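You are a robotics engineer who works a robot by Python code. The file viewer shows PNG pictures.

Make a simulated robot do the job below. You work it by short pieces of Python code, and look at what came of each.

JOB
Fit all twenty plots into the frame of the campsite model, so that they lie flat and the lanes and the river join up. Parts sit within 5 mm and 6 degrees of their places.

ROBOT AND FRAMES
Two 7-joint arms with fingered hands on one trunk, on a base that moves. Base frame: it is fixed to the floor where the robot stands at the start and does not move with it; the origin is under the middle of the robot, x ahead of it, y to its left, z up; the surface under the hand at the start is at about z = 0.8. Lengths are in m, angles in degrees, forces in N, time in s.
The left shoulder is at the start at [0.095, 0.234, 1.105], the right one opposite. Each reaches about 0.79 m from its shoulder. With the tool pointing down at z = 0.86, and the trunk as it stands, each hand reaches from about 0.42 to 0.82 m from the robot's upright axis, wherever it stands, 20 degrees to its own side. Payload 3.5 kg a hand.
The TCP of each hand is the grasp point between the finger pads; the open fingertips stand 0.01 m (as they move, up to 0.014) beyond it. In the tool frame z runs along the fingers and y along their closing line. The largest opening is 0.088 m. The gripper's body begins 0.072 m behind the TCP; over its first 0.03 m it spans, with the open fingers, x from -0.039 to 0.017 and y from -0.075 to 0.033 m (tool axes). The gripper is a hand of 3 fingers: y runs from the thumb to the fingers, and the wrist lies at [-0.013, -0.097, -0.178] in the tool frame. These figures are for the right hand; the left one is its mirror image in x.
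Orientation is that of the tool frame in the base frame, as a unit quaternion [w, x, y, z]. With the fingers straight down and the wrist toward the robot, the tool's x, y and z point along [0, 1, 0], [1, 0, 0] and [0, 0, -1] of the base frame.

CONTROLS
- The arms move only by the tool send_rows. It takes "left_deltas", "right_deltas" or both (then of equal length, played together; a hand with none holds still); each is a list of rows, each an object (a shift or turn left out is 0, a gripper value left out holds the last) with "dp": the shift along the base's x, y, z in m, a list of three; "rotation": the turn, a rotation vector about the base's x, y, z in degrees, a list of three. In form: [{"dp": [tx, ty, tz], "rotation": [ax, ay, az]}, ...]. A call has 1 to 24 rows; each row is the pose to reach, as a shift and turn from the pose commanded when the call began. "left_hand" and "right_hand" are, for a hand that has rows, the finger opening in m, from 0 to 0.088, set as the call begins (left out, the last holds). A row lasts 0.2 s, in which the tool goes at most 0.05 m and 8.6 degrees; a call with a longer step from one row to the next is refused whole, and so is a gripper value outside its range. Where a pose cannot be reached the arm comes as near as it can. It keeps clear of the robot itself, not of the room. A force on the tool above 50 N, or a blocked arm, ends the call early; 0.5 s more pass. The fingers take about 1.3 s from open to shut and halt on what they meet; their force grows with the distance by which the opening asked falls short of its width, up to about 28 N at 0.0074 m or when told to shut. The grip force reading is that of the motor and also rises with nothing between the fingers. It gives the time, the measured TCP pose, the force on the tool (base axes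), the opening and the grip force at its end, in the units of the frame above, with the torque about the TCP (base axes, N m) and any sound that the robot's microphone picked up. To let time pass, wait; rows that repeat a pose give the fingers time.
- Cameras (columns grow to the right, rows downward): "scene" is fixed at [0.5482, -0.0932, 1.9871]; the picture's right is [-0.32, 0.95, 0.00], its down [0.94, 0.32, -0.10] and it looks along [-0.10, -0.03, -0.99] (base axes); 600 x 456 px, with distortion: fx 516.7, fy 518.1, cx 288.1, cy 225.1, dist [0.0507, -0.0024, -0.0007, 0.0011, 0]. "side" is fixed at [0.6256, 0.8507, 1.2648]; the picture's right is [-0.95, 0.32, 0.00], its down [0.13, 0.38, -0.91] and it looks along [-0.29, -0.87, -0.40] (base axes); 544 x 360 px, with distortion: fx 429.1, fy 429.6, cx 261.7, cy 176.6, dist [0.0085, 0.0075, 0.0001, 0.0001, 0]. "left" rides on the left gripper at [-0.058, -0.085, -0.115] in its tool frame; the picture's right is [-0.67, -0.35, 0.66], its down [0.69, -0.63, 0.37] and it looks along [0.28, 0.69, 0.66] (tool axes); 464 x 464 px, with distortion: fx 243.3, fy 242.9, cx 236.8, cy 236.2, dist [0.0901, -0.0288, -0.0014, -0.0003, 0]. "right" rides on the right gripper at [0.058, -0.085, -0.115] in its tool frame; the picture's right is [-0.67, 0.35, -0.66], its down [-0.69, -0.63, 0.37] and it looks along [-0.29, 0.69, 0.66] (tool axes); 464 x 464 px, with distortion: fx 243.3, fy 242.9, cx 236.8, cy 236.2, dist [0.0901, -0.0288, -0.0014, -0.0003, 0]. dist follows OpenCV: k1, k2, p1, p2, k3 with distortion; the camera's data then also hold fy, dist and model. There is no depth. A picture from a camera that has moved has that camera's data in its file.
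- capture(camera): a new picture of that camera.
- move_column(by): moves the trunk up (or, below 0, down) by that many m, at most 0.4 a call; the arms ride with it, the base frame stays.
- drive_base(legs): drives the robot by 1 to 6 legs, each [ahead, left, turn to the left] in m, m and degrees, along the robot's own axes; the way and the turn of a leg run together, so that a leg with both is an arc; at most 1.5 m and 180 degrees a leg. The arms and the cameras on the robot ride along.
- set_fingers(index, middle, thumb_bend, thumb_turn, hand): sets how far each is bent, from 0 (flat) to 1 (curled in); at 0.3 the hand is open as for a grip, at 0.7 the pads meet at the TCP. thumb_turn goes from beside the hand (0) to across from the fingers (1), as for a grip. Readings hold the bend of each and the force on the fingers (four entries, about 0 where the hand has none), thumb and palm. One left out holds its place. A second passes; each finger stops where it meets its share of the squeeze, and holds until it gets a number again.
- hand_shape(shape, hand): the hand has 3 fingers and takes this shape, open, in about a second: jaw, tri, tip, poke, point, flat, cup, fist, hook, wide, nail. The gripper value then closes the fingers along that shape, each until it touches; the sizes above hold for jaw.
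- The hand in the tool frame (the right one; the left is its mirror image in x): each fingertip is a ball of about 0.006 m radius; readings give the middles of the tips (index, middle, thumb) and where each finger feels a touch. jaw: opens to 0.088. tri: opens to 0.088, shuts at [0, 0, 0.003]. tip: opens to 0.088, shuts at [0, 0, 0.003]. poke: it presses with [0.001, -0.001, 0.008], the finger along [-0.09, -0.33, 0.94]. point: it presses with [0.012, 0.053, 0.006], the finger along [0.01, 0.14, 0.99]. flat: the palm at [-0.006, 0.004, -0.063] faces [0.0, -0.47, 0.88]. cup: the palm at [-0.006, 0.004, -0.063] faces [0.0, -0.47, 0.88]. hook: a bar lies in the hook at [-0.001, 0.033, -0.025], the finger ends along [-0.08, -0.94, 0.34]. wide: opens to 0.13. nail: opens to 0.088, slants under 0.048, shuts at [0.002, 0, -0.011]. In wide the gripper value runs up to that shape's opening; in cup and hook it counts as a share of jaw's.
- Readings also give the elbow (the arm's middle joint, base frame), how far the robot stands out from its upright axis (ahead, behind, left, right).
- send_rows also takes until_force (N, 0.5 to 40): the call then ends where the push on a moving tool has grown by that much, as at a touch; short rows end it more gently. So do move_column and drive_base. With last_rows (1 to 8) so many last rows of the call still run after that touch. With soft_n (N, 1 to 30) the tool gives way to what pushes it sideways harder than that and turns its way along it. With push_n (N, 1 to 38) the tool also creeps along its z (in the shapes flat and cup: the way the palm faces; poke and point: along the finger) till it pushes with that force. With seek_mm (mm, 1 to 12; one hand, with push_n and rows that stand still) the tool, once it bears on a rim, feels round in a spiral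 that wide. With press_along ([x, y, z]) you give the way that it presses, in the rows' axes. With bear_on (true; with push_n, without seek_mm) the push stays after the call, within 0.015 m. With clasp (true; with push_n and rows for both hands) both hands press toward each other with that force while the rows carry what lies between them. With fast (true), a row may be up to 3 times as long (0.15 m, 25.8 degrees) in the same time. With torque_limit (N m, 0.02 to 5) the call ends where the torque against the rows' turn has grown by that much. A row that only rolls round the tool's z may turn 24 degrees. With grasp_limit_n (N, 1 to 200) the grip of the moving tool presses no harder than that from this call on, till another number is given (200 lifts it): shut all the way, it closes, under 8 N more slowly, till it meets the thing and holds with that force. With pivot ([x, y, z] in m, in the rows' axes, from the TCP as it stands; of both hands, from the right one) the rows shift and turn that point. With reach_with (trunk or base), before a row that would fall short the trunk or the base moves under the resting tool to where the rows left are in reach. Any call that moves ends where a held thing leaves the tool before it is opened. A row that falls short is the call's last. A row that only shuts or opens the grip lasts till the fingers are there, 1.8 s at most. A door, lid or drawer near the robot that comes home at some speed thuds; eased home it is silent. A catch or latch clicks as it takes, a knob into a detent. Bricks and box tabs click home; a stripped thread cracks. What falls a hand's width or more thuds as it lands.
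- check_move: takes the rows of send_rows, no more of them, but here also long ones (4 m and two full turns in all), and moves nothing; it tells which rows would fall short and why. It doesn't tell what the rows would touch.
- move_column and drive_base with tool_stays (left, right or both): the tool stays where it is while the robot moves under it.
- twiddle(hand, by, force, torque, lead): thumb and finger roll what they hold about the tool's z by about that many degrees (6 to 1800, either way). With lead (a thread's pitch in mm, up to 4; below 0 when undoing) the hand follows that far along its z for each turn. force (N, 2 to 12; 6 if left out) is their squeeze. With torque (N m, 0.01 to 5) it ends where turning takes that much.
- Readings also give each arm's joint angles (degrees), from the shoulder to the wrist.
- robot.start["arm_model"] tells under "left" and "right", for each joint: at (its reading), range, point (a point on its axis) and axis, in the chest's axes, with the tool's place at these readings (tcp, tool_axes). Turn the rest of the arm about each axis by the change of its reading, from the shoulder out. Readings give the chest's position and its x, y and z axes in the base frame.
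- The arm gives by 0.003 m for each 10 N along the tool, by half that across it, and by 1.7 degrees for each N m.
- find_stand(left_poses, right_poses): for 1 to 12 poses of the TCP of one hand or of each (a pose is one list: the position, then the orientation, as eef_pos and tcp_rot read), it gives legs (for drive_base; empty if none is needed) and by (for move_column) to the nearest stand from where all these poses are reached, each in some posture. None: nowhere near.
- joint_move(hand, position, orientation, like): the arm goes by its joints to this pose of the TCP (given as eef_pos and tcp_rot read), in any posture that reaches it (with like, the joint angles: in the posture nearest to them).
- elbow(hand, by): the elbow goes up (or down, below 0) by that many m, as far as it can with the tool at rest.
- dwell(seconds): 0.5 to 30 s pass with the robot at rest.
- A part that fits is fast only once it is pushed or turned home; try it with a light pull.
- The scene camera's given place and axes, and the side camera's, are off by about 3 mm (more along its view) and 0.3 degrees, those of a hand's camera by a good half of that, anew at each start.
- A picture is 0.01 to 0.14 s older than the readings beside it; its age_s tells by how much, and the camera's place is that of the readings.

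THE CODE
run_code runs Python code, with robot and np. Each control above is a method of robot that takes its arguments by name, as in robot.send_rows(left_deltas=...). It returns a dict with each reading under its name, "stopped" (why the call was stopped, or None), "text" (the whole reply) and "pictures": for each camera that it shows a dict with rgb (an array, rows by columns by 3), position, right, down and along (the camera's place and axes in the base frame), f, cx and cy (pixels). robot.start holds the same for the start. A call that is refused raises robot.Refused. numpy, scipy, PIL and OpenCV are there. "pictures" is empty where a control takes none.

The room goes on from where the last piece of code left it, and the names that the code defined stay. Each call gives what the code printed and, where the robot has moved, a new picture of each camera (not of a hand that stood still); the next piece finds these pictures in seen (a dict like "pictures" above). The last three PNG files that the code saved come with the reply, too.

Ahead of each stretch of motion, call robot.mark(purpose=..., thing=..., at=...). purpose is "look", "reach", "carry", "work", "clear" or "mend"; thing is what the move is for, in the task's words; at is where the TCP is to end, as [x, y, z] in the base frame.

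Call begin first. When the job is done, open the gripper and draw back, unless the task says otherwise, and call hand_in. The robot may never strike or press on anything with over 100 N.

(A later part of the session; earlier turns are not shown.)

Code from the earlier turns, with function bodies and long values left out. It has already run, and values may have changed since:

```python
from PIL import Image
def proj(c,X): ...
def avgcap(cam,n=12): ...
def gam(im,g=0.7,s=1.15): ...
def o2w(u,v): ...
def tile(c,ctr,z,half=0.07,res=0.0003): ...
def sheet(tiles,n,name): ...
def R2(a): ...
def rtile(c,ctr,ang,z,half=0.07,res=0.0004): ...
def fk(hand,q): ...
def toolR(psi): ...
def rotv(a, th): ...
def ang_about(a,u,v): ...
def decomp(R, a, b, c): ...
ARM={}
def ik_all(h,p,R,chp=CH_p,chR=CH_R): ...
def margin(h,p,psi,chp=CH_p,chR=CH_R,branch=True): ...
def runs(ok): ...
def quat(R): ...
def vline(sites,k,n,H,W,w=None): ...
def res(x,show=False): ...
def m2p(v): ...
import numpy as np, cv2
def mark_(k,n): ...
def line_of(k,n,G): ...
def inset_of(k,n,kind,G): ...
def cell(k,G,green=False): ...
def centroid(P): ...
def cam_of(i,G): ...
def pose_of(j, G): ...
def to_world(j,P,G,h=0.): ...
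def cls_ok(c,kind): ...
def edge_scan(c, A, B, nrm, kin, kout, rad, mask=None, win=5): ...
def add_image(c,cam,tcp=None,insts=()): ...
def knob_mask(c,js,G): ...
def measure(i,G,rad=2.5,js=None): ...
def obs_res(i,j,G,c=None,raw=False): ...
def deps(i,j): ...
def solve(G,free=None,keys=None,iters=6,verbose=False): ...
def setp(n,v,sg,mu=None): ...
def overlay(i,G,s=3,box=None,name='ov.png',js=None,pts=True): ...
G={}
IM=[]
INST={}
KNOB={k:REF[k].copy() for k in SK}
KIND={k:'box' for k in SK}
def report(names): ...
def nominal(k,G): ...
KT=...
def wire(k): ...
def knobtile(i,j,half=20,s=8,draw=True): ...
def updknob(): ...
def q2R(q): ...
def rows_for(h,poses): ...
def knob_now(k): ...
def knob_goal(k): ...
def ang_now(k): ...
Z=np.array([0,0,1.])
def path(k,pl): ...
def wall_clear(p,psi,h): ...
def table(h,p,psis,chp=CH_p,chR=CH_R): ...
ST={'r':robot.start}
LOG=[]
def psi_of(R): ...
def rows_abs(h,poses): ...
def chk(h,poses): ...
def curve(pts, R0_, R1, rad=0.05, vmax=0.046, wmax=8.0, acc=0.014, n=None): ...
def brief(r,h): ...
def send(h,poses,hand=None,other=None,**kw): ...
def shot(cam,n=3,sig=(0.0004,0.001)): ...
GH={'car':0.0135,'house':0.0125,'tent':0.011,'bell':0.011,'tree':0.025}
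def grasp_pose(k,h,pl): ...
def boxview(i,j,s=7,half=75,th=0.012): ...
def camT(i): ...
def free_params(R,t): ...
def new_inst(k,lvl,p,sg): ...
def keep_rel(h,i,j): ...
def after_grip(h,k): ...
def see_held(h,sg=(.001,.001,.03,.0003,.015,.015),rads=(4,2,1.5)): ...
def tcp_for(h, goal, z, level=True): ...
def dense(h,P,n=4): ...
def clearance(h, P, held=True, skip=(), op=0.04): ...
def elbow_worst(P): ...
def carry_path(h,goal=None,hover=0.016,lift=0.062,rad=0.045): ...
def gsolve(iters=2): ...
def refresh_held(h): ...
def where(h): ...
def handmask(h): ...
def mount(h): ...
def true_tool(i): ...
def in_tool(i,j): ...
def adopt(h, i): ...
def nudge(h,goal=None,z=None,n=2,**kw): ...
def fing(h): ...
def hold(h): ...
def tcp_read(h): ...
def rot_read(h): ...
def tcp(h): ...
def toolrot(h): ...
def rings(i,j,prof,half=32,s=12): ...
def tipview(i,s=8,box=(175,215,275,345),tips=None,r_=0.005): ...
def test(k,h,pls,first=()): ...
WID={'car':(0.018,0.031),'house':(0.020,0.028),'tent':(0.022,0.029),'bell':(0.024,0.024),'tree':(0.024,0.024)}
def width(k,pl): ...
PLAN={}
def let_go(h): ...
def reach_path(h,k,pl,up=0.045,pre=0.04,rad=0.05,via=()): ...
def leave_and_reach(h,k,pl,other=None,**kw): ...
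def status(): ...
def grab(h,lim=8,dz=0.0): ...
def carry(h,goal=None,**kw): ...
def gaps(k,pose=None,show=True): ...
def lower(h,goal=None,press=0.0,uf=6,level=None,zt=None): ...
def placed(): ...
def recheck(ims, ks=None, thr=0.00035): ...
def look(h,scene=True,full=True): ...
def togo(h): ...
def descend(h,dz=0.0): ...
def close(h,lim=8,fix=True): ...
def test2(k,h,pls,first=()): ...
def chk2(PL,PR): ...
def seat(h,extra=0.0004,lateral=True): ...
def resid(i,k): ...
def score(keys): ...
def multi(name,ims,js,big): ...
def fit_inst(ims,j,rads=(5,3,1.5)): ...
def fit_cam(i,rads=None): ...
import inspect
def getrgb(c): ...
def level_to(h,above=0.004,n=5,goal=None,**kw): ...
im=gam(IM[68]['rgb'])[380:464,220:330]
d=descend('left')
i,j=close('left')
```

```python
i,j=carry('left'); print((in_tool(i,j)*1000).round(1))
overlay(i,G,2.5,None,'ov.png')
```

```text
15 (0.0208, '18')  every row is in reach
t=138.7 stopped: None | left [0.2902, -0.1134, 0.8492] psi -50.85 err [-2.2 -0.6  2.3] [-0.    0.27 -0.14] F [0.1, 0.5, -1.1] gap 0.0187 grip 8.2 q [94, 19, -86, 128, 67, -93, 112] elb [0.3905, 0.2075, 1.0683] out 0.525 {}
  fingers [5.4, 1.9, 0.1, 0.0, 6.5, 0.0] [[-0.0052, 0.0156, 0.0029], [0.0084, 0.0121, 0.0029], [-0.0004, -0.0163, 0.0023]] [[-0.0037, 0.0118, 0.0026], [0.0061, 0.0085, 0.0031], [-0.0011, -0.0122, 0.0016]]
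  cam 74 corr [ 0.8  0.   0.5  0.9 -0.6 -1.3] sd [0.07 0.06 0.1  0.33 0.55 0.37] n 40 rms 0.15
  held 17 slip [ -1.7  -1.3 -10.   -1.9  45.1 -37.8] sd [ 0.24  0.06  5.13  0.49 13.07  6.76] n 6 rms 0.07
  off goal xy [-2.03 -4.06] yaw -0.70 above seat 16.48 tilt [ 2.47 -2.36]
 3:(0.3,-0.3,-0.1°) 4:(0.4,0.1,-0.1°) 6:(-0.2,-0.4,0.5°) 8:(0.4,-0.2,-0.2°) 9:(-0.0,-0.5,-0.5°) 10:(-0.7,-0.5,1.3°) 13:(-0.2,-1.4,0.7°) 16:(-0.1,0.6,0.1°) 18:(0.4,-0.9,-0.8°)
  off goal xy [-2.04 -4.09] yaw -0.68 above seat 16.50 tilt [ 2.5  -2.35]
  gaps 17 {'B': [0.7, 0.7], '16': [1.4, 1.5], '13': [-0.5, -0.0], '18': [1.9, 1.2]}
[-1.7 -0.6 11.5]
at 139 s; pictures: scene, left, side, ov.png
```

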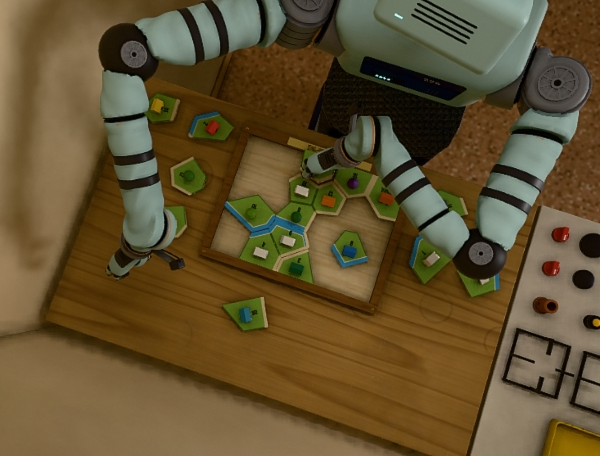

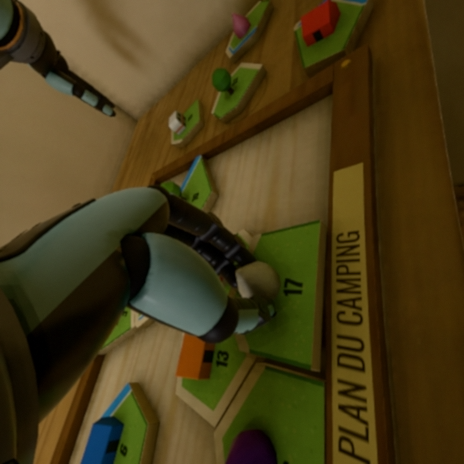

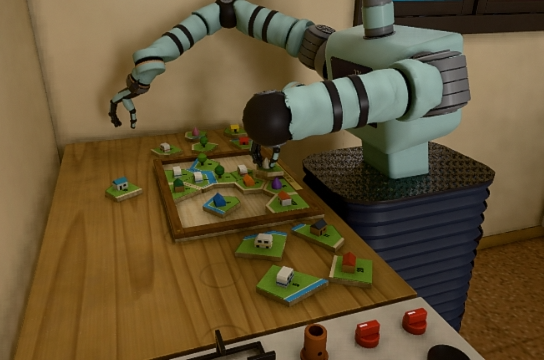

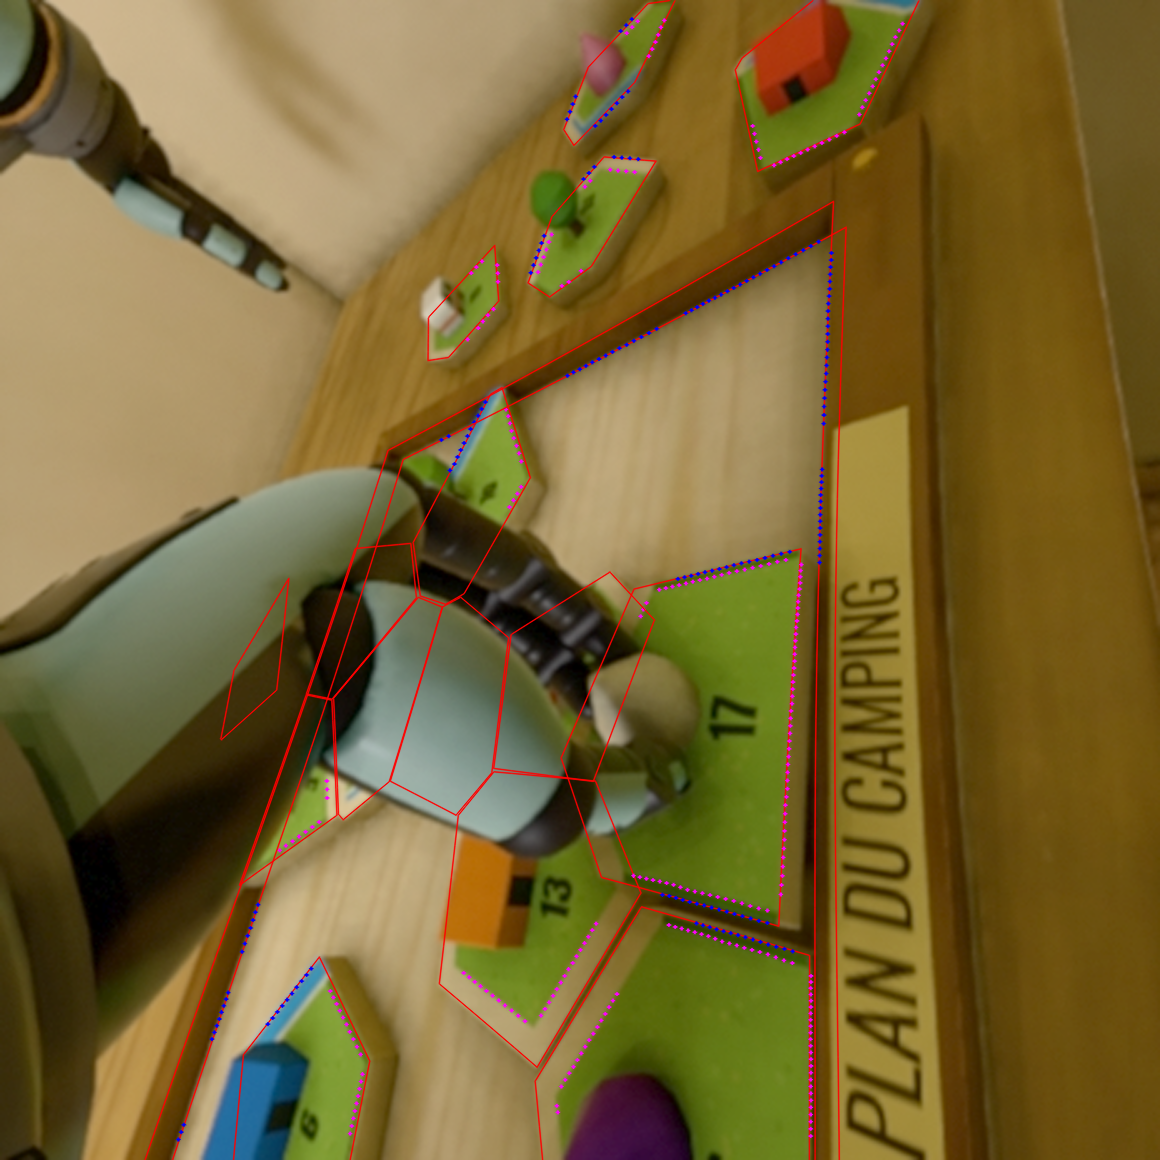

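```python
goal=nominal('17',G)+[0,-0.0004,0]
p,R=tcp_for('left',goal,G['zp'][0]-0.0005,level=True); t=chk('left',[(p+Z*0.016,R),(p+Z*0.008,R),(p,R)]); print(t,G['zr'],G['zp']); assert t.startswith('every')
i,j=lower('left',goal); print((in_tool(i,j)*1000).round(1))
overlay(i,G,4,(180,180,400,440),'ov.png')
```

```text
every row is in reach [0.81982121] [0.82068037]
t=140.3 stopped: None | left [0.2931, -0.1078, 0.832] psi -50.10 err [-1.8  0.7  2.4] [-0.14 -0.1  -0.09] F [-0.1, -0.4, -0.3] gap 0.0187 grip 7.7 q [90, 22, -87, 128, 61, -89, 110] elb [0.3863, 0.2288, 1.05] out 0.525 {}
  fingers [5.5, 1.8, 0.0, 0.0, 6.6, 0.1] [[-0.0052, 0.0156, 0.0029], [0.0084, 0.0121, 0.0029], [-0.0004, -0.0163, 0.0023]] [[-0.0045, 0.0119, 0.0026], [0.0065, 0.0073, 0.0031], [-0.0013, -0.012, 0.002]]
  cam 75 corr [-0.4 -0.4  1.3 -0.7 -1.5  0.1] sd [0.06 0.11 0.1  0.35 0.66 0.42] n 35 rms 0.18
  held 17 slip [ 0.1 -0.1 -1.5 -0.2  1.1 -0.5] sd [ 0.23  0.07  4.95  0.49 13.01  6.24] n 6 rms 0.05
  off goal xy [0.35 1.37] yaw 0.06 above seat -0.08 tilt [ 0.01 -0.15]
  moved 6 [-0.59  0.18  0.12]
  gaps 17 {'B': [1.1, 1.0], '16': [0.1, 0.1], '13': [-1.6, -1.2], '18': [2.0, 1.3]}
[-1.6 -0.4 11.7]
at 140 s; pictures: scene, left, side, ov.png
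```

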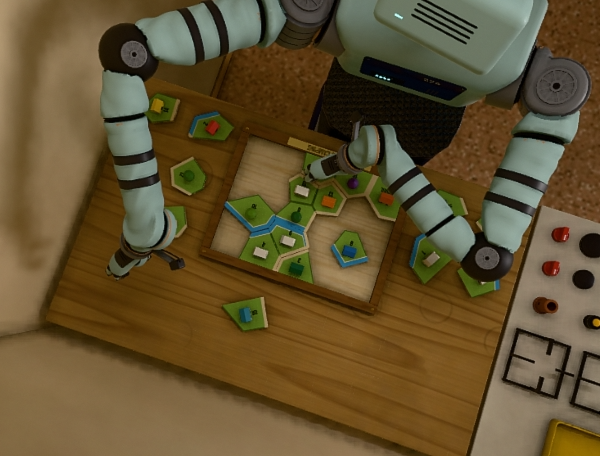

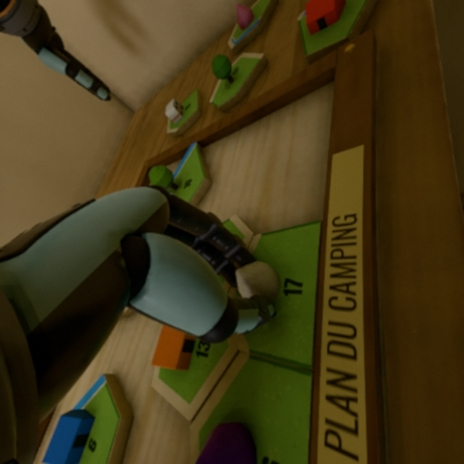

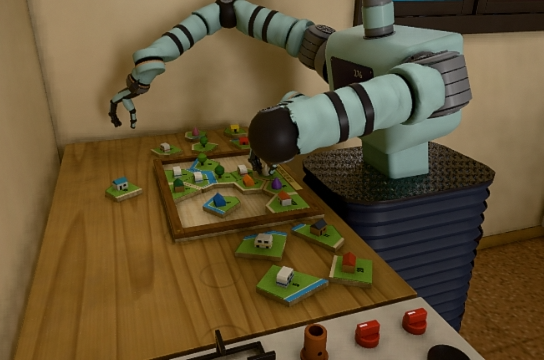

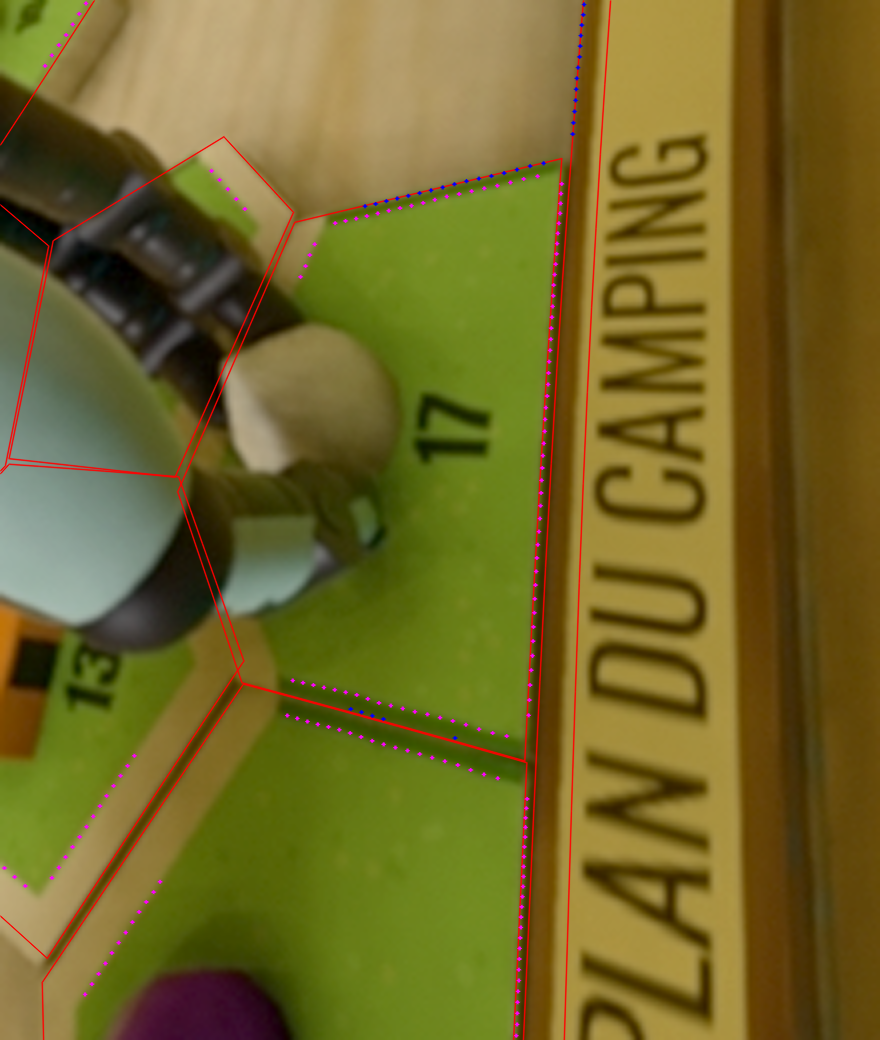

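```python
adopt('left',i)
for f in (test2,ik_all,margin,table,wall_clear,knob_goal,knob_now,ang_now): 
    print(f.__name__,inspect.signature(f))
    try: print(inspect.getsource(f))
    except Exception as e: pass
import dis
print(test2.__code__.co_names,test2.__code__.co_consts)
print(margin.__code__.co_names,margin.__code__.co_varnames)
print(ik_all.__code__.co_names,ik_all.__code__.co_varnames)
r=ST['r']; chp=np.array(r['chest position']); chR=np.array(r['chest axes']).T
s=ik_all('right',tcp('right'),toolrot('right'),chp,chR); print([np.shape(x) for x in s]); print(chp,chR); print(r.keys())
```

```text
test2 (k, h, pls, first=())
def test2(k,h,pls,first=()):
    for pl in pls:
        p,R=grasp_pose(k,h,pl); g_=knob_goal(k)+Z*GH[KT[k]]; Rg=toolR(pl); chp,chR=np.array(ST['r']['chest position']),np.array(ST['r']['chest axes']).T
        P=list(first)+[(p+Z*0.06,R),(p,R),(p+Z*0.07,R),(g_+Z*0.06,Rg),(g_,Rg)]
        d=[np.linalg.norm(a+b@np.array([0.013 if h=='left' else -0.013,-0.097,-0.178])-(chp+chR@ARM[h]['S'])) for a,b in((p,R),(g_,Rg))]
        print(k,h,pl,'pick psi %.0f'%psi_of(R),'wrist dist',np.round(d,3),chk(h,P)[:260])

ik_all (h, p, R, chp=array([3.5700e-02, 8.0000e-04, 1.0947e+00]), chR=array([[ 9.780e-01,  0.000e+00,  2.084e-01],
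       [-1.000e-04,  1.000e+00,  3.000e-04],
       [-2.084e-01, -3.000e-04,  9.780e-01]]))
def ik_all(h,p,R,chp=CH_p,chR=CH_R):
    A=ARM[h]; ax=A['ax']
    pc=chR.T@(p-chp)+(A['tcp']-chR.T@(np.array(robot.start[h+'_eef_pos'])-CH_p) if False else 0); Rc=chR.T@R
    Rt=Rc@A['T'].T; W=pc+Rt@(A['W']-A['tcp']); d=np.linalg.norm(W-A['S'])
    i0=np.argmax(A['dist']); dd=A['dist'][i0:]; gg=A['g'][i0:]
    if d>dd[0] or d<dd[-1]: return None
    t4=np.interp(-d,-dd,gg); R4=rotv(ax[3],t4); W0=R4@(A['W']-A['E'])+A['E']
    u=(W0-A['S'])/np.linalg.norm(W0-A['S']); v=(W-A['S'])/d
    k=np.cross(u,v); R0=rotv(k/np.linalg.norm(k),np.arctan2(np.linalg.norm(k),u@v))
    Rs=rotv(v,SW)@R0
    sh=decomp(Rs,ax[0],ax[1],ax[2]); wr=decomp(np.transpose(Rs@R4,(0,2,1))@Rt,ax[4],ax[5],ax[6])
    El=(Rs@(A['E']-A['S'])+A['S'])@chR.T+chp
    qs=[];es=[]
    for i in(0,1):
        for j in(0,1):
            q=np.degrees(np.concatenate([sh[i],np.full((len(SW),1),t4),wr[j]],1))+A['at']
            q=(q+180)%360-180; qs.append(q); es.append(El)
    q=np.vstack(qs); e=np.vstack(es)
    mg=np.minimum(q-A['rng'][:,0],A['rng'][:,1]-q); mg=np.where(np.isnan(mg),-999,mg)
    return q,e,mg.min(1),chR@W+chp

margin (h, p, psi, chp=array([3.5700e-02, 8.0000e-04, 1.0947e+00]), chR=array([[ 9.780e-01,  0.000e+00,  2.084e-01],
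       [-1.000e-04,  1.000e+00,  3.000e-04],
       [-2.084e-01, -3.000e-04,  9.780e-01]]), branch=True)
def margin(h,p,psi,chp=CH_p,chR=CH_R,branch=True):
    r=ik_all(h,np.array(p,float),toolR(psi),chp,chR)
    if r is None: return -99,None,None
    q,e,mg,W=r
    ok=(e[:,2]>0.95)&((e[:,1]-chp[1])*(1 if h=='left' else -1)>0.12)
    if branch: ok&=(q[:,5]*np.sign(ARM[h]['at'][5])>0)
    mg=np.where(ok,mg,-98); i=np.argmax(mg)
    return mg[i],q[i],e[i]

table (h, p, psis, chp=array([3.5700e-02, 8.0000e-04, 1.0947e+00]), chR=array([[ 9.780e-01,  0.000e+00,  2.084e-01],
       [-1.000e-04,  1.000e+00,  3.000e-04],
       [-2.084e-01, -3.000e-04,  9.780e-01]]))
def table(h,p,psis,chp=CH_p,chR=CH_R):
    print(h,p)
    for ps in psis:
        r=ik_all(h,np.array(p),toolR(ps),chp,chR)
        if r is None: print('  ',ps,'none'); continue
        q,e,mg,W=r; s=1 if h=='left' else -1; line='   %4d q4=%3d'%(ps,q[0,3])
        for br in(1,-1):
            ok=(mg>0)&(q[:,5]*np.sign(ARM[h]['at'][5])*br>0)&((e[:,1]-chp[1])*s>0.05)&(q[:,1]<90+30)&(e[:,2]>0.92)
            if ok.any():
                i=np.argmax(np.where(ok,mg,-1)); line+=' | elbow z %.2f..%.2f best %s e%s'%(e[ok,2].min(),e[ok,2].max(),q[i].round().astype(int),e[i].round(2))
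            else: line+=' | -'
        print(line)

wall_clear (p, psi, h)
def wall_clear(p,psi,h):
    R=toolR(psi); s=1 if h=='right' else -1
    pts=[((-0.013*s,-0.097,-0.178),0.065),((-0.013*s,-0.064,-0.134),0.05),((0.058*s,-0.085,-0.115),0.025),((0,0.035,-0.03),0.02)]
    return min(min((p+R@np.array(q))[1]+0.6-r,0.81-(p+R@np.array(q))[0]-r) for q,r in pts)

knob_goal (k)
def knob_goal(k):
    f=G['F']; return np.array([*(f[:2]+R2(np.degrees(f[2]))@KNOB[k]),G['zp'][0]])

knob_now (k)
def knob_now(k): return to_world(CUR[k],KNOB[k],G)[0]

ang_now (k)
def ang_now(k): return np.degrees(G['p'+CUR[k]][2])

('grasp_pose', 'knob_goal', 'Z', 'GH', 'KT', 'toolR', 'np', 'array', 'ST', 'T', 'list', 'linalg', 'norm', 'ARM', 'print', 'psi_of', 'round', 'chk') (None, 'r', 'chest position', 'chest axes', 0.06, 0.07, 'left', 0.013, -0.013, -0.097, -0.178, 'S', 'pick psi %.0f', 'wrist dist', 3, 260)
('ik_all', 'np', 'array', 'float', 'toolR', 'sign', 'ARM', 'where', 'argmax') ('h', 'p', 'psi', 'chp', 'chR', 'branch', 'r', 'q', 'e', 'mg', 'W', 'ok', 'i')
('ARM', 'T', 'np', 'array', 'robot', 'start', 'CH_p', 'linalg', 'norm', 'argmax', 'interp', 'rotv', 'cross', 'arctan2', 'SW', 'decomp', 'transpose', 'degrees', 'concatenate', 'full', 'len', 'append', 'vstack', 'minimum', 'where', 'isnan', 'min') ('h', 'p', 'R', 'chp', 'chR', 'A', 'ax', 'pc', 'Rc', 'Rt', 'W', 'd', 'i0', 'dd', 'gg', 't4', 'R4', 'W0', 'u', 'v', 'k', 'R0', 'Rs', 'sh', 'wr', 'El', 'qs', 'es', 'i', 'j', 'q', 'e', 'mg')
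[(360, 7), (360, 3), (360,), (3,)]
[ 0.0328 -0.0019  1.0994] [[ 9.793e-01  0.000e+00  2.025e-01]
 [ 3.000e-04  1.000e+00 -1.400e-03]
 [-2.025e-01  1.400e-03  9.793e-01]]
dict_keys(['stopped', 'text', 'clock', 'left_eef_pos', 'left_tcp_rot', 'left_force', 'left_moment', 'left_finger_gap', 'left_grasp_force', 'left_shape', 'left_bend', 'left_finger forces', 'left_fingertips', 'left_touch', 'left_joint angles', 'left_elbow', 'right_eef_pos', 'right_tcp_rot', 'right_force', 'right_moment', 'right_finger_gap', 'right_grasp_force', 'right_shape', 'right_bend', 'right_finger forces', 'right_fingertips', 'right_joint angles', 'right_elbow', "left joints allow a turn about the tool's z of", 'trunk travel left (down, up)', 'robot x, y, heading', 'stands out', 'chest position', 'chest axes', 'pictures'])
at 140 s; pictures: none, as the robot has not moved
```

```python
def sh_ok(h,p,R,off):
    r_=ik_all(h,p,R,chp+np.array([off[0],off[1],0]),chR)
    w=p+R@np.array([0.013 if h=='left' else -0.013,-0.097,-0.178]); d=np.linalg.norm(w-(chp+np.array([off[0],off[1],0])+chR@ARM[h]['S']))
    if r_ is None: return -99,d,None
    q,e,mg,W=r_
    ok=(e[:,2]>0.97)&((e[:,1]-chp[1]-off[1])*(1 if h=='left' else -1)>0.08)&(q[:,5]*np.sign(ARM[h]['at'][5])>0)
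    if h=='right': ok&=e[:,1]>-0.52
    mg=np.where(ok,mg,-98); a=np.argmax(mg); return mg[a],d,e[a]
jobs=[('15','right',0),('15','right',-90),('5','left',0),('5','left',-90),('11','left',0),('11','left',-90),('20','left',0),('20','left',-90),('1','left',-90),('1','right',0),('19','right',-90),('19','right',0),('12','right',-90),('12','right',-110),('7','right',-100),('7','right',-115),('2','right',-90),('14','right',0)]
offs=[(0,0),(-0.08,0),(-0.11,0),(-0.14,0),(-0.11,-0.03),(-0.14,-0.03),(-0.11,0.03)]
print(' '*18+''.join('%-22s'%str(o) for o in offs))
for k,h,pl in jobs:
    p,R=grasp_pose(k,h,pl); g_=knob_goal(k)+Z*GH[KT[k]]; line='%3s %5s %4d %4.0f '%(k,h,pl,psi_of(R))
    for o in offs:
        a=sh_ok(h,p,R,o); b=sh_ok(h,g_,toolR(pl),o); line+='%3.0f/%.2f %3.0f/%.2f     '%(a[0],a[1],b[0],b[1])
    print(line,'wall %.3f'%wall_clear(p,psi_of(R),h))
```

```text
(0, 0)                (-0.08, 0)            (-0.11, 0)            (-0.14, 0)            (-0.11, -0.03)        (-0.14, -0.03)        (-0.11, 0.03)         
 15 right    0  -60  35/0.54 -99/0.22     -99/0.61  -1/0.29     -99/0.64   4/0.32     -99/0.67   9/0.34     -99/0.65   3/0.31     -99/0.68   8/0.34     -99/0.63   6/0.32      wall 0.119
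 15 right  -90 -150 -99/0.66  13/0.30     -99/0.74  31/0.37     -99/0.77  32/0.40     -99/0.79  32/0.43     -99/0.77  34/0.41     -99/0.80  33/0.43     -99/0.76  30/0.40      wall 0.018
  5  left    0  -45  16/0.31 -98/0.58      32/0.38 -99/0.62      39/0.40 -99/0.64      47/0.43 -99/0.66      43/0.42 -99/0.62      50/0.44 -99/0.64      37/0.39 -99/0.66      wall 0.364
  5  left  -90 -135  15/0.42 -98/0.58      22/0.49 -99/0.64      21/0.52 -99/0.67      21/0.55 -99/0.69      21/0.53 -99/0.65      21/0.56 -99/0.67      22/0.52 -99/0.68      wall 0.270
 11  left    0  -59 -99/0.19  10/0.28       4/0.26  25/0.35      10/0.28  31/0.37      16/0.31  38/0.40      11/0.29  28/0.36      17/0.32  35/0.39      10/0.28  34/0.39      wall 0.493
 11  left  -90 -149  13/0.30  24/0.35      22/0.37  44/0.42      19/0.40  52/0.45      17/0.43  53/0.48      18/0.40  51/0.45      15/0.43  50/0.48      21/0.40  54/0.46      wall 0.378
 20  left    0  -32 -99/0.21 -98/0.50       5/0.26 -98/0.52      11/0.29 -98/0.53      16/0.31 -98/0.54      14/0.30 -98/0.50      19/0.32 -98/0.52       8/0.27 -98/0.56      wall 0.478
 20  left  -90 -122  16/0.31  26/0.46      21/0.38  27/0.50      20/0.40  26/0.52      19/0.43  24/0.54      21/0.42  32/0.50      22/0.44  31/0.52      23/0.39  19/0.54      wall 0.404
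  1  left  -90  -30   4/0.26  51/0.45      21/0.33  53/0.52      28/0.36  49/0.55      35/0.39  30/0.58      28/0.36  51/0.55      35/0.39  34/0.58      28/0.36  47/0.56      wall 0.359
  1 right    0   60  32/0.45  30/0.43      30/0.50  34/0.49      13/0.52  36/0.52      15/0.54  37/0.54       6/0.54  35/0.53      12/0.56  32/0.56      19/0.50  34/0.50      wall 0.374
 19 right  -90  -69  24/0.40   6/0.26      30/0.48  20/0.33      34/0.51  26/0.35      36/0.54  33/0.38      33/0.51  30/0.37      36/0.54  36/0.39      34/0.52  24/0.34      wall 0.152
 19 right    0   21  24/0.41 -99/0.16      27/0.48 -99/0.22      30/0.51  -5/0.25      33/0.53  -4/0.27      26/0.50  -1/0.25      29/0.52  -1/0.28      34/0.52  -9/0.24      wall 0.097
 12 right  -90   -2  10/0.28  36/0.43      18/0.35  36/0.49      23/0.37  35/0.51      29/0.40  33/0.53      15/0.36  29/0.53      23/0.39  26/0.55      30/0.39  40/0.49      wall 0.140
 12 right -110  -22   7/0.27  38/0.45      13/0.34  35/0.51      14/0.36  33/0.53      19/0.39  29/0.55      12/0.35  26/0.55      17/0.38  21/0.57      18/0.37  38/0.51      wall 0.174
  7 right -100  -14  28/0.36  42/0.45      31/0.41  41/0.51      39/0.43  39/0.54      36/0.46  34/0.56      27/0.42  32/0.55      28/0.44  26/0.58      36/0.45  39/0.52      wall 0.035
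  7 right -115  -29  25/0.35  43/0.46      27/0.40  39/0.53      28/0.42  35/0.55      31/0.45  29/0.58      24/0.41  29/0.57      25/0.43 -99/0.59      32/0.44  38/0.54      wall 0.052
  2 right  -90  -16 -99/0.19  38/0.51       1/0.24  28/0.57       5/0.26 -99/0.60      10/0.28 -99/0.62       1/0.25 -99/0.61       1/0.27 -99/0.64       9/0.28  26/0.58      wall 0.174
 14 right    0  -88   8/0.27 -99/0.22      20/0.33  -1/0.29      22/0.35   4/0.32      17/0.37   9/0.34      19/0.33   6/0.32      15/0.36  11/0.35      24/0.36   3/0.31      wall 0.028
at 140 s; pictures: none, as the robot has not moved
```

```python
up_=[(tcp('left')+Z*0.06,toolrot('left'))]
for k,pls in (('5',[0,-90]),('20',[-90,0]),('11',[-90,0]),('1',[-90])):
    test2(k,'left',pls,first=up_)
print(ST['r']['stands out'],ST['r']['trunk travel left (down, up)'],ST['r']['robot x, y, heading'])
```

```text
5 left 0 pick psi -45 wrist dist [0.311 0.575] left hand would fall short: row 2, 3, 5, 6 (row 2: joint 4, 6 at its end (1 is at the shoulder); short by 0.297 m and 4.0 degrees; no clear posture reaches the last pose from here; it does with the base 0.0 m ahead and -0.1 to the left; it does with the tool t
5 left -90 pick psi -135 wrist dist [0.421 0.582] every row is in reach
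20 left -90 pick psi -122 wrist dist [0.311 0.458] left hand would fall short: row 2, 3, 4, 5 (row 2: joint 4 at its end (1 is at the shoulder); short by 0.321 m and 55.0 degrees; another posture of the arm reaches the last pose; with reach_with the robot looks for a place from which the rows are in reach)
20 left 0 pick psi -32 wrist dist [0.209 0.496] left hand would fall short: row 2, 3, 4, 5, 6 (row 2: joint 4 at its end (1 is at the shoulder); short by 0.342 m and 15.0 degrees; no clear posture reaches the last pose from here; it does with the base -0.071 m ahead and -0.071 to the left; it does with the 
11 left -90 pick psi -149 wrist dist [0.296 0.346] every row is in reach
11 left 0 pick psi -59 wrist dist [0.188 0.282] left hand would fall short: row 2, 3, 4, 5 (row 2: joint 4 at its end (1 is at the shoulder); short by 0.213 m and 8.0 degrees; another posture of the arm reaches the last pose; with reach_with the robot looks for a place from which the rows are in reach)
1 left -90 pick psi -30 wrist dist [0.256 0.445] left hand would fall short: row 2 (row 2: joint 4, 6 at its end (1 is at the shoulder); short by 0.157 m and 10.0 degrees; another posture of the arm reaches the last pose; with reach_with the robot looks for a place from which the rows are in reach)
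[0.664, 0.23, 0.308, 0.525] [-0.178, 0.277] [0.0001, 0.0001, -0.2]
at 140 s; pictures: scene, side
```

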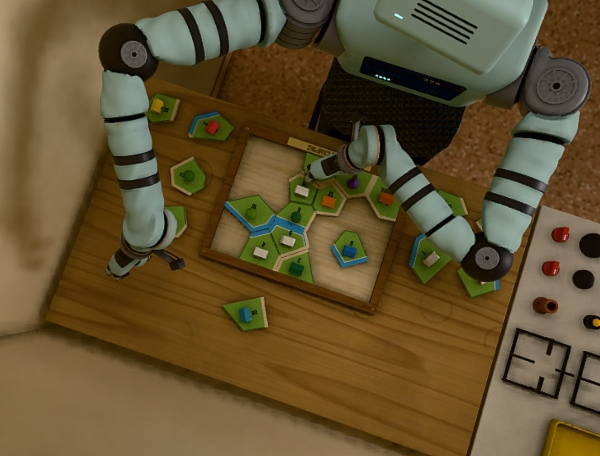

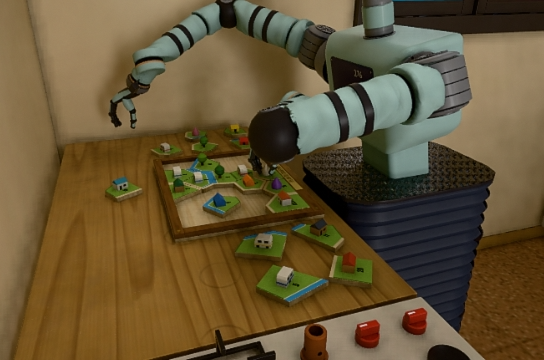

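```python
print([(L['clock'],h,L[h+'_finger_gap']) for a,L in enumerate(LOG) for h in('left','right') if L[h+'_grasp_force']>4 and (a==0 or LOG[a-1][h+'_grasp_force']<4)])
def crop(i,k,half=0.03,out=420):
    j=[x for x in IM[i]['insts'] if INST[x]['k']==k][0]; c=cam_of(i,G); X=to_world(j,KNOB[k],G,0.01)[0]; d=X-c['position']
    if d@c['along']/np.linalg.norm(d)<0.65: return None
    u=proj(c,X[None])[0]; rad=half/np.linalg.norm(d)*c['f']*1.15
    if not(15<u[0]<450 and 15<u[1]<450): return None
    M=np.array([[out/2/rad,0,out/2-u[0]*out/2/rad],[0,out/2/rad,out/2-u[1]*out/2/rad]])
    im=cv2.warpAffine(gam(IM[i]['rgb']),M,(out,out),flags=cv2.INTER_CUBIC); cv2.putText(im,'%d %s'%(i,k),(5,20),0,0.6,(255,255,255),2); return np.linalg.norm(d),im
def best(ks,n):
    L=[]
    for i_ in range(len(IM)):
        if IM[i_]['cam'] in('left','right'):
            for k in ks:
                x=crop(i_,k)
                if x and x[0]>0.085: L.append(x)
    L.sort(key=lambda x:x[0]); return [x[1] for x in L[:n*3:3]]
A_=best(['1','4','5','9','18','19'],8); B_=best(['3','11','14','15','20'],4)
Image.fromarray(np.vstack([np.hstack(A_[:4]),np.hstack(A_[4:8]),np.hstack(B_)])).save('k.png')
```

```text
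[(7.1, 'right', 0.0133), (23.9, 'right', 0.0189), (37.3, 'right', 0.0161), (52.8, 'right', 0.0271), (62.4, 'right', 0.0167), (77.0, 'left', 0.0194), (91.7, 'left', 0.0153), (107.2, 'left', 0.0166), (122.3, 'left', 0.0175), (134.8, 'left', 0.0198)]
Traceback (most recent call last):
  File "code98", line 17, in <module>
    A_=best(['1','4','5','9','18','19'],8); B_=best(['3','11','14','15','20'],4)
                                               ~~~~^^^^^^^^^^^^^^^^^^^^^^^^^^^^^
  File "code98", line 14, in best
    x=crop(i_,k)
  File "code98", line 3, in crop
    j=[x for x in IM[i]['insts'] if INST[x]['k']==k][0]; c=cam_of(i,G); X=to_world(j,KNOB[k],G,0.01)[0]; d=X-c['position']
      ~~~~~~~~~~~~~~~~~~~~~~~~~~~~~~~~~~~~~~~~~~~~~~^^^
IndexError: list index out of range
at 140 s; pictures: none, as the robot has not moved
```

```python
def best(ks,n,st=3):
    L=[]
    for i_ in range(len(IM)):
        if IM[i_]['cam'] in('left','right'):
            for k in ks:
                try: x=crop(i_,k)
                except IndexError: x=None
                if x and x[0]>0.085: L.append(x)
    L.sort(key=lambda x:x[0]); return [x[1] for x in L[:n*st:st]]
A_=best(['1','4','5','9','18','19'],8); B_=best(['3','11','14','15','20'],4,2)
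Image.fromarray(np.vstack([np.hstack(A_[:4]),np.hstack(A_[4:8]),np.hstack(B_)])).save('k.png')
for L in LOG:
    if 52<L['clock']<61: print(L['clock'],L['right_finger_gap'],L['right_finger forces'],L['right_fingertips'],L.get('right_touch'))
```

```text
52.8 0.0271 [4.7, 2.8, 0.0, 0.0, 7.5, 0.0] [[0.0062, 0.0192, 0.0036], [-0.0091, 0.0187, 0.0028], [-0.0002, -0.021, 0.0034]] [[0.0058, 0.0159, 0.0034], [-0.0094, 0.0153, 0.0032], [-0.0001, -0.0169, 0.0033]]
54.2 0.0272 [4.5, 2.6, 0.0, 0.0, 7.2, 0.1] [[0.0056, 0.0187, 0.0031], [-0.0091, 0.0187, 0.0028], [0.0008, -0.021, 0.0027]] [[0.0057, 0.0146, 0.0035], [-0.0096, 0.0153, 0.0039], [0.0008, -0.017, 0.0035]]
59.4 0.0417 [0.1, 0.0, 0.1, 0.0, 0.0, 0.1] [[0.0054, 0.0262, 0.0029], [-0.0092, 0.027, 0.0032], [0.0011, -0.0281, 0.0037]] None
60.6 0.0417 [0.1, 0.0, 0.0, 0.0, 0.0, 0.0] [[0.0054, 0.0262, 0.0029], [-0.0092, 0.027, 0.0032], [0.0011, -0.0281, 0.0037]] None
at 140 s; pictures: k.png
```

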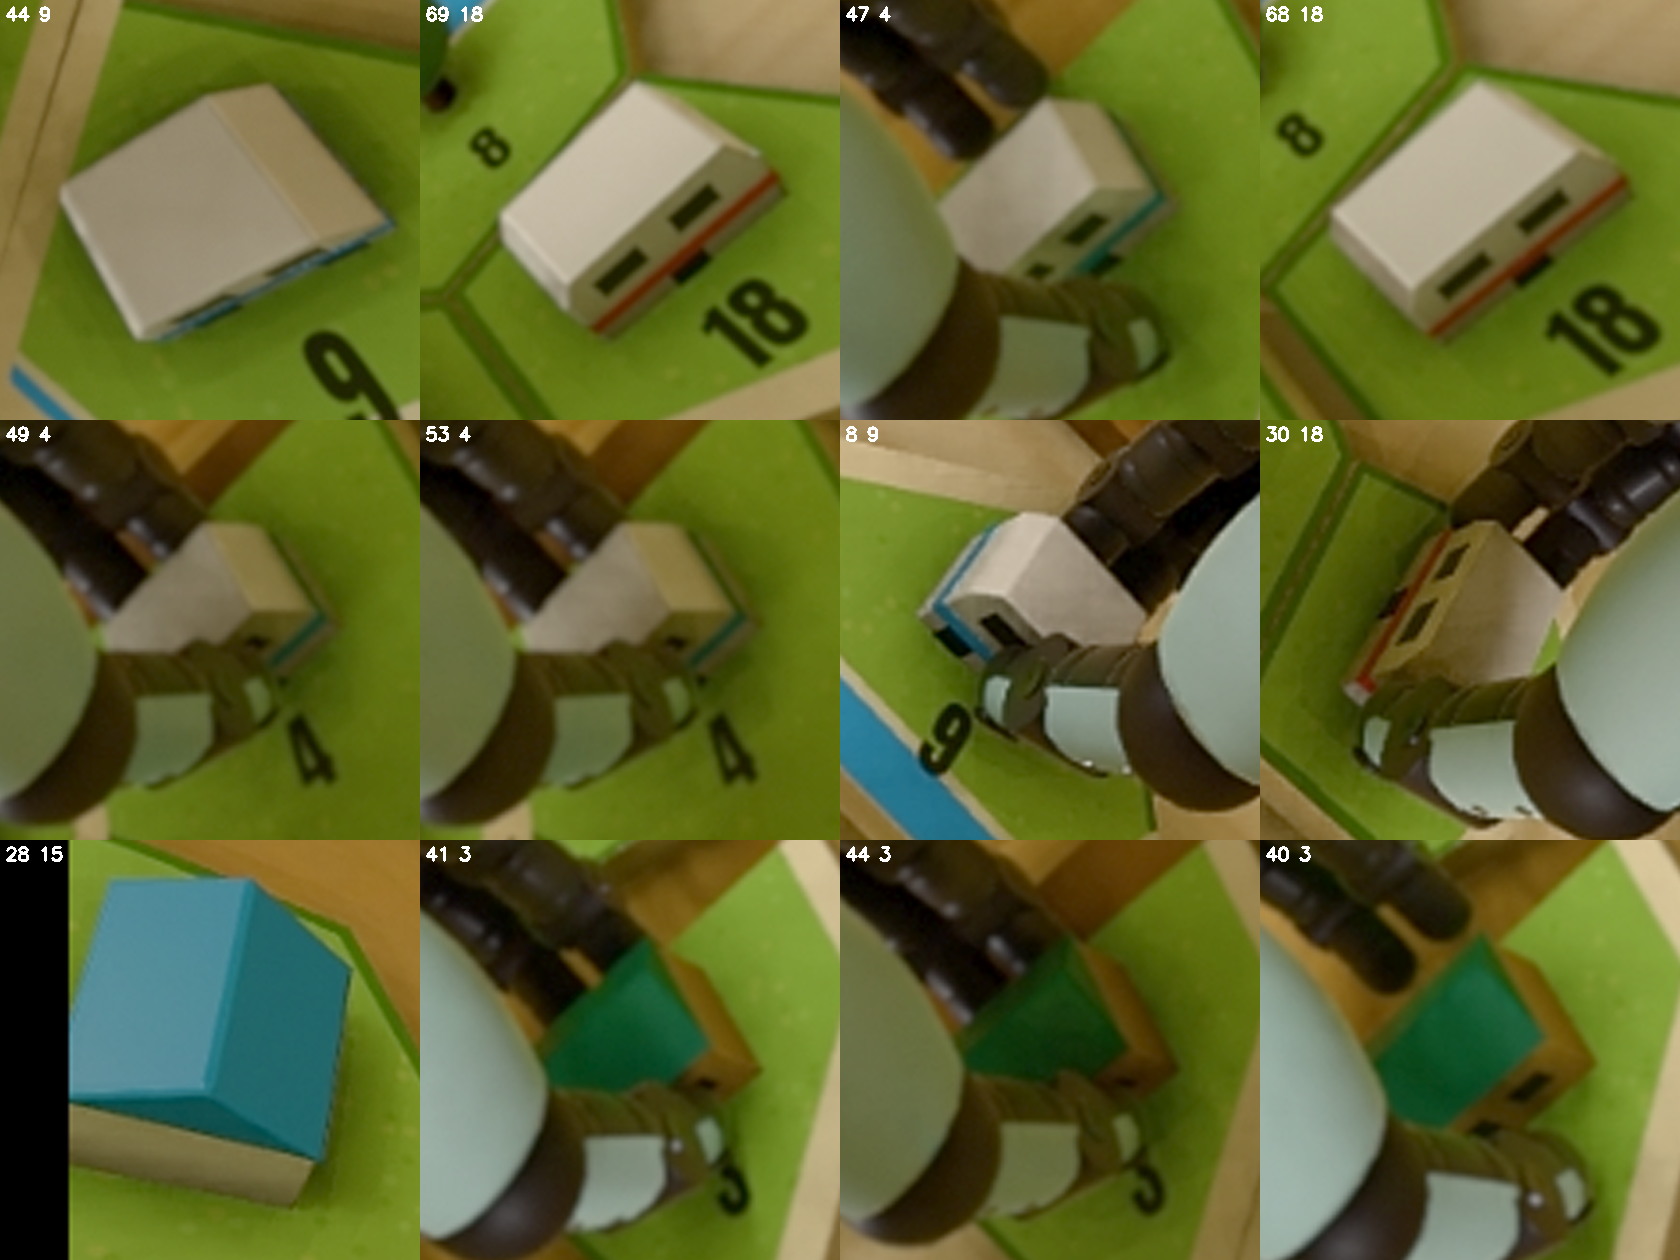

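```python
P,p,R=reach_path('left','5',-90); print(len(P))
r=leave_and_reach('left','5',-90)
ims=look('left'); togo('left')
overlay(ims[0],G,2.5,None,'ov.png')
```

```text
16
16 every row is in reach (0.0118, '18') 
t=146.2 stopped: None | left [0.3998, 0.3063, 0.8493] psi -134.41 err [-0.3 -0.7  3.3] [0.05 0.14 0.15] F [-0.5, -0.5, 1.0] gap 0.046 grip 0.1 q [72, 84, -74, 103, 157, -97, -78] elb [0.2335, 0.5038, 1.1155] out 0.523 {}
  cam 76 corr [ 0.7 -0.   2.1 -1.3 -0.8  0.4] sd [0.07 0.06 0.12 0.76 0.74 0.51] n 19 rms 0.07
  moved 13 [ 1.07  0.82 -0.1 ]
 3:(0.4,-0.3,-0.1°) 4:(0.4,0.1,-0.1°) 6:(-0.5,-0.5,0.6°) 8:(0.4,-0.3,-0.2°) 9:(-0.1,-0.5,-0.5°) 10:(-0.7,-0.5,1.3°) 13:(0.9,-0.5,0.5°) 16:(-0.1,0.6,0.1°) 17:(-0.2,1.4,-0.4°) 18:(0.4,-0.9,-0.8°)
  to go (tool axes, mm) [ 1.2  0.1 24.1] turn [-0.  -0.1 -0.2]
at 146 s; pictures: scene, left, side, ov.png
```

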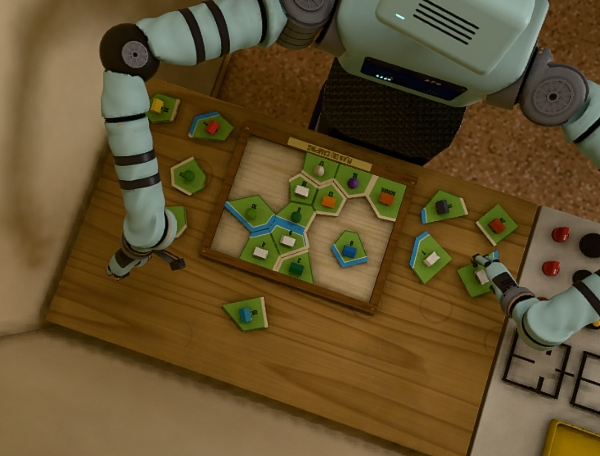

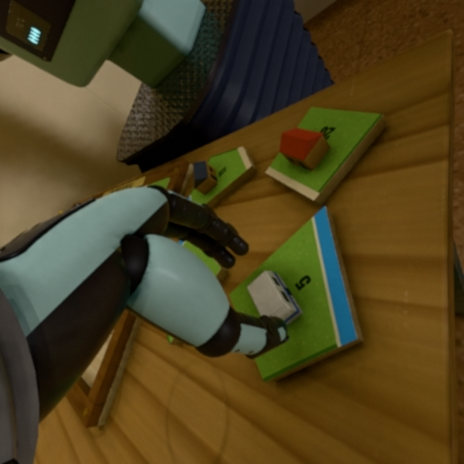

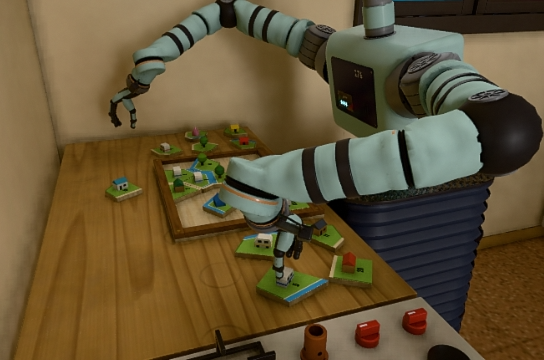

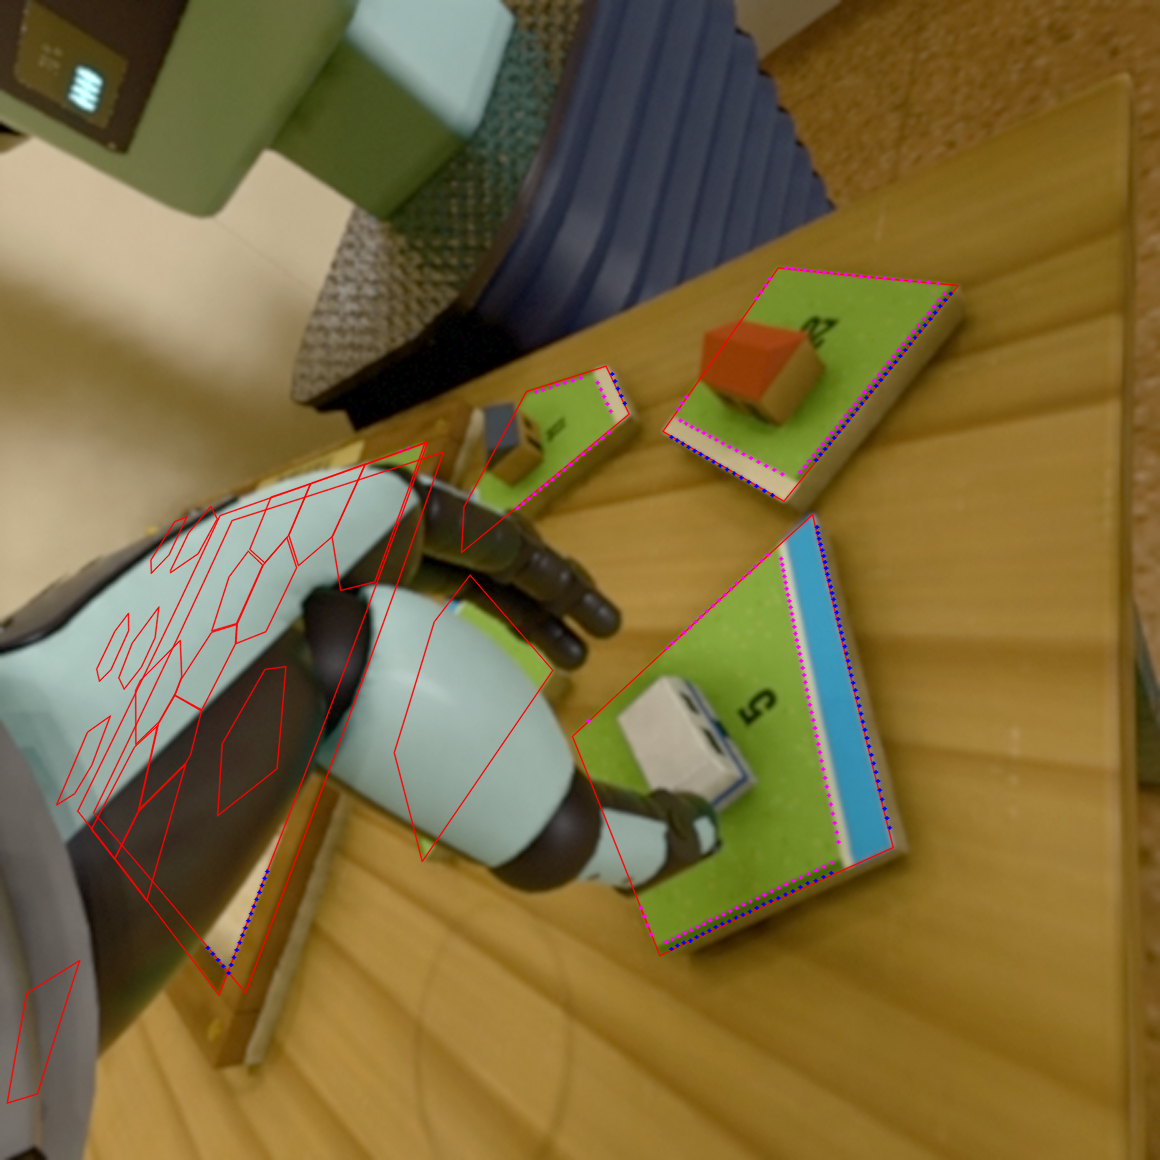

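```python
def knob_ov(i,k,s=8,half=45,name='kn.png'):
    j=[x for x in IM[i]['insts'] if INST[x]['k']==k][0]; c=cam_of(i,G); w=np.array(WID[KT[k]])/2
    u=proj(c,to_world(j,KNOB[k],G,0.01))[0].astype(int); x0,y0=max(u[0]-half,0),max(u[1]-half,0)
    im=cv2.resize(gam(c['rgb'])[y0:y0+2*half,x0:x0+2*half],None,fx=s,fy=s,interpolation=cv2.INTER_CUBIC)
    f=lambda X:(((proj(c,X)-[x0,y0]+0.5)*s-0.5)).round().astype(np.int32)
    b=np.array([(1,1),(1,-1),(-1,-1),(-1,1.)])
    if KIND[k]=='box':
        for hh,ww in {'car':[(0,w),(0.022,w*[1,0.7])],'house':[(0,w),(0.026,w*[0.02,1])],'tent':[(0,w),(0.021,w*[0.02,1])]}[KT[k]]:
            cv2.polylines(im,[f(to_world(j,KNOB[k]+b*ww,G,hh))],True,(255,0,0),1,cv2.LINE_AA)
    else:
        a=np.linspace(0,2*np.pi,24); cir=np.stack([np.cos(a),np.sin(a)],1)
        for hh,rr in ([(0,0.012),(0.029,0.001)] if KT[k]=='bell' else [(0,0.0035),(0.024,0.012)]): cv2.polylines(im,[f(to_world(j,KNOB[k]+cir*rr,G,hh))],True,(255,0,0),1,cv2.LINE_AA)
    if name: Image.fromarray(im).save(name)
    return im
Image.fromarray(np.hstack([knob_ov(ims[0],'5',name=None),knob_ov(ims[0],'20',name=None)])).save('kn.png')
p,R=grasp_pose('5','left',-90); print(chk('left',[(p,R)]))
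```

```text
every row is in reach
at 146 s; pictures: scene, side, kn.png
```

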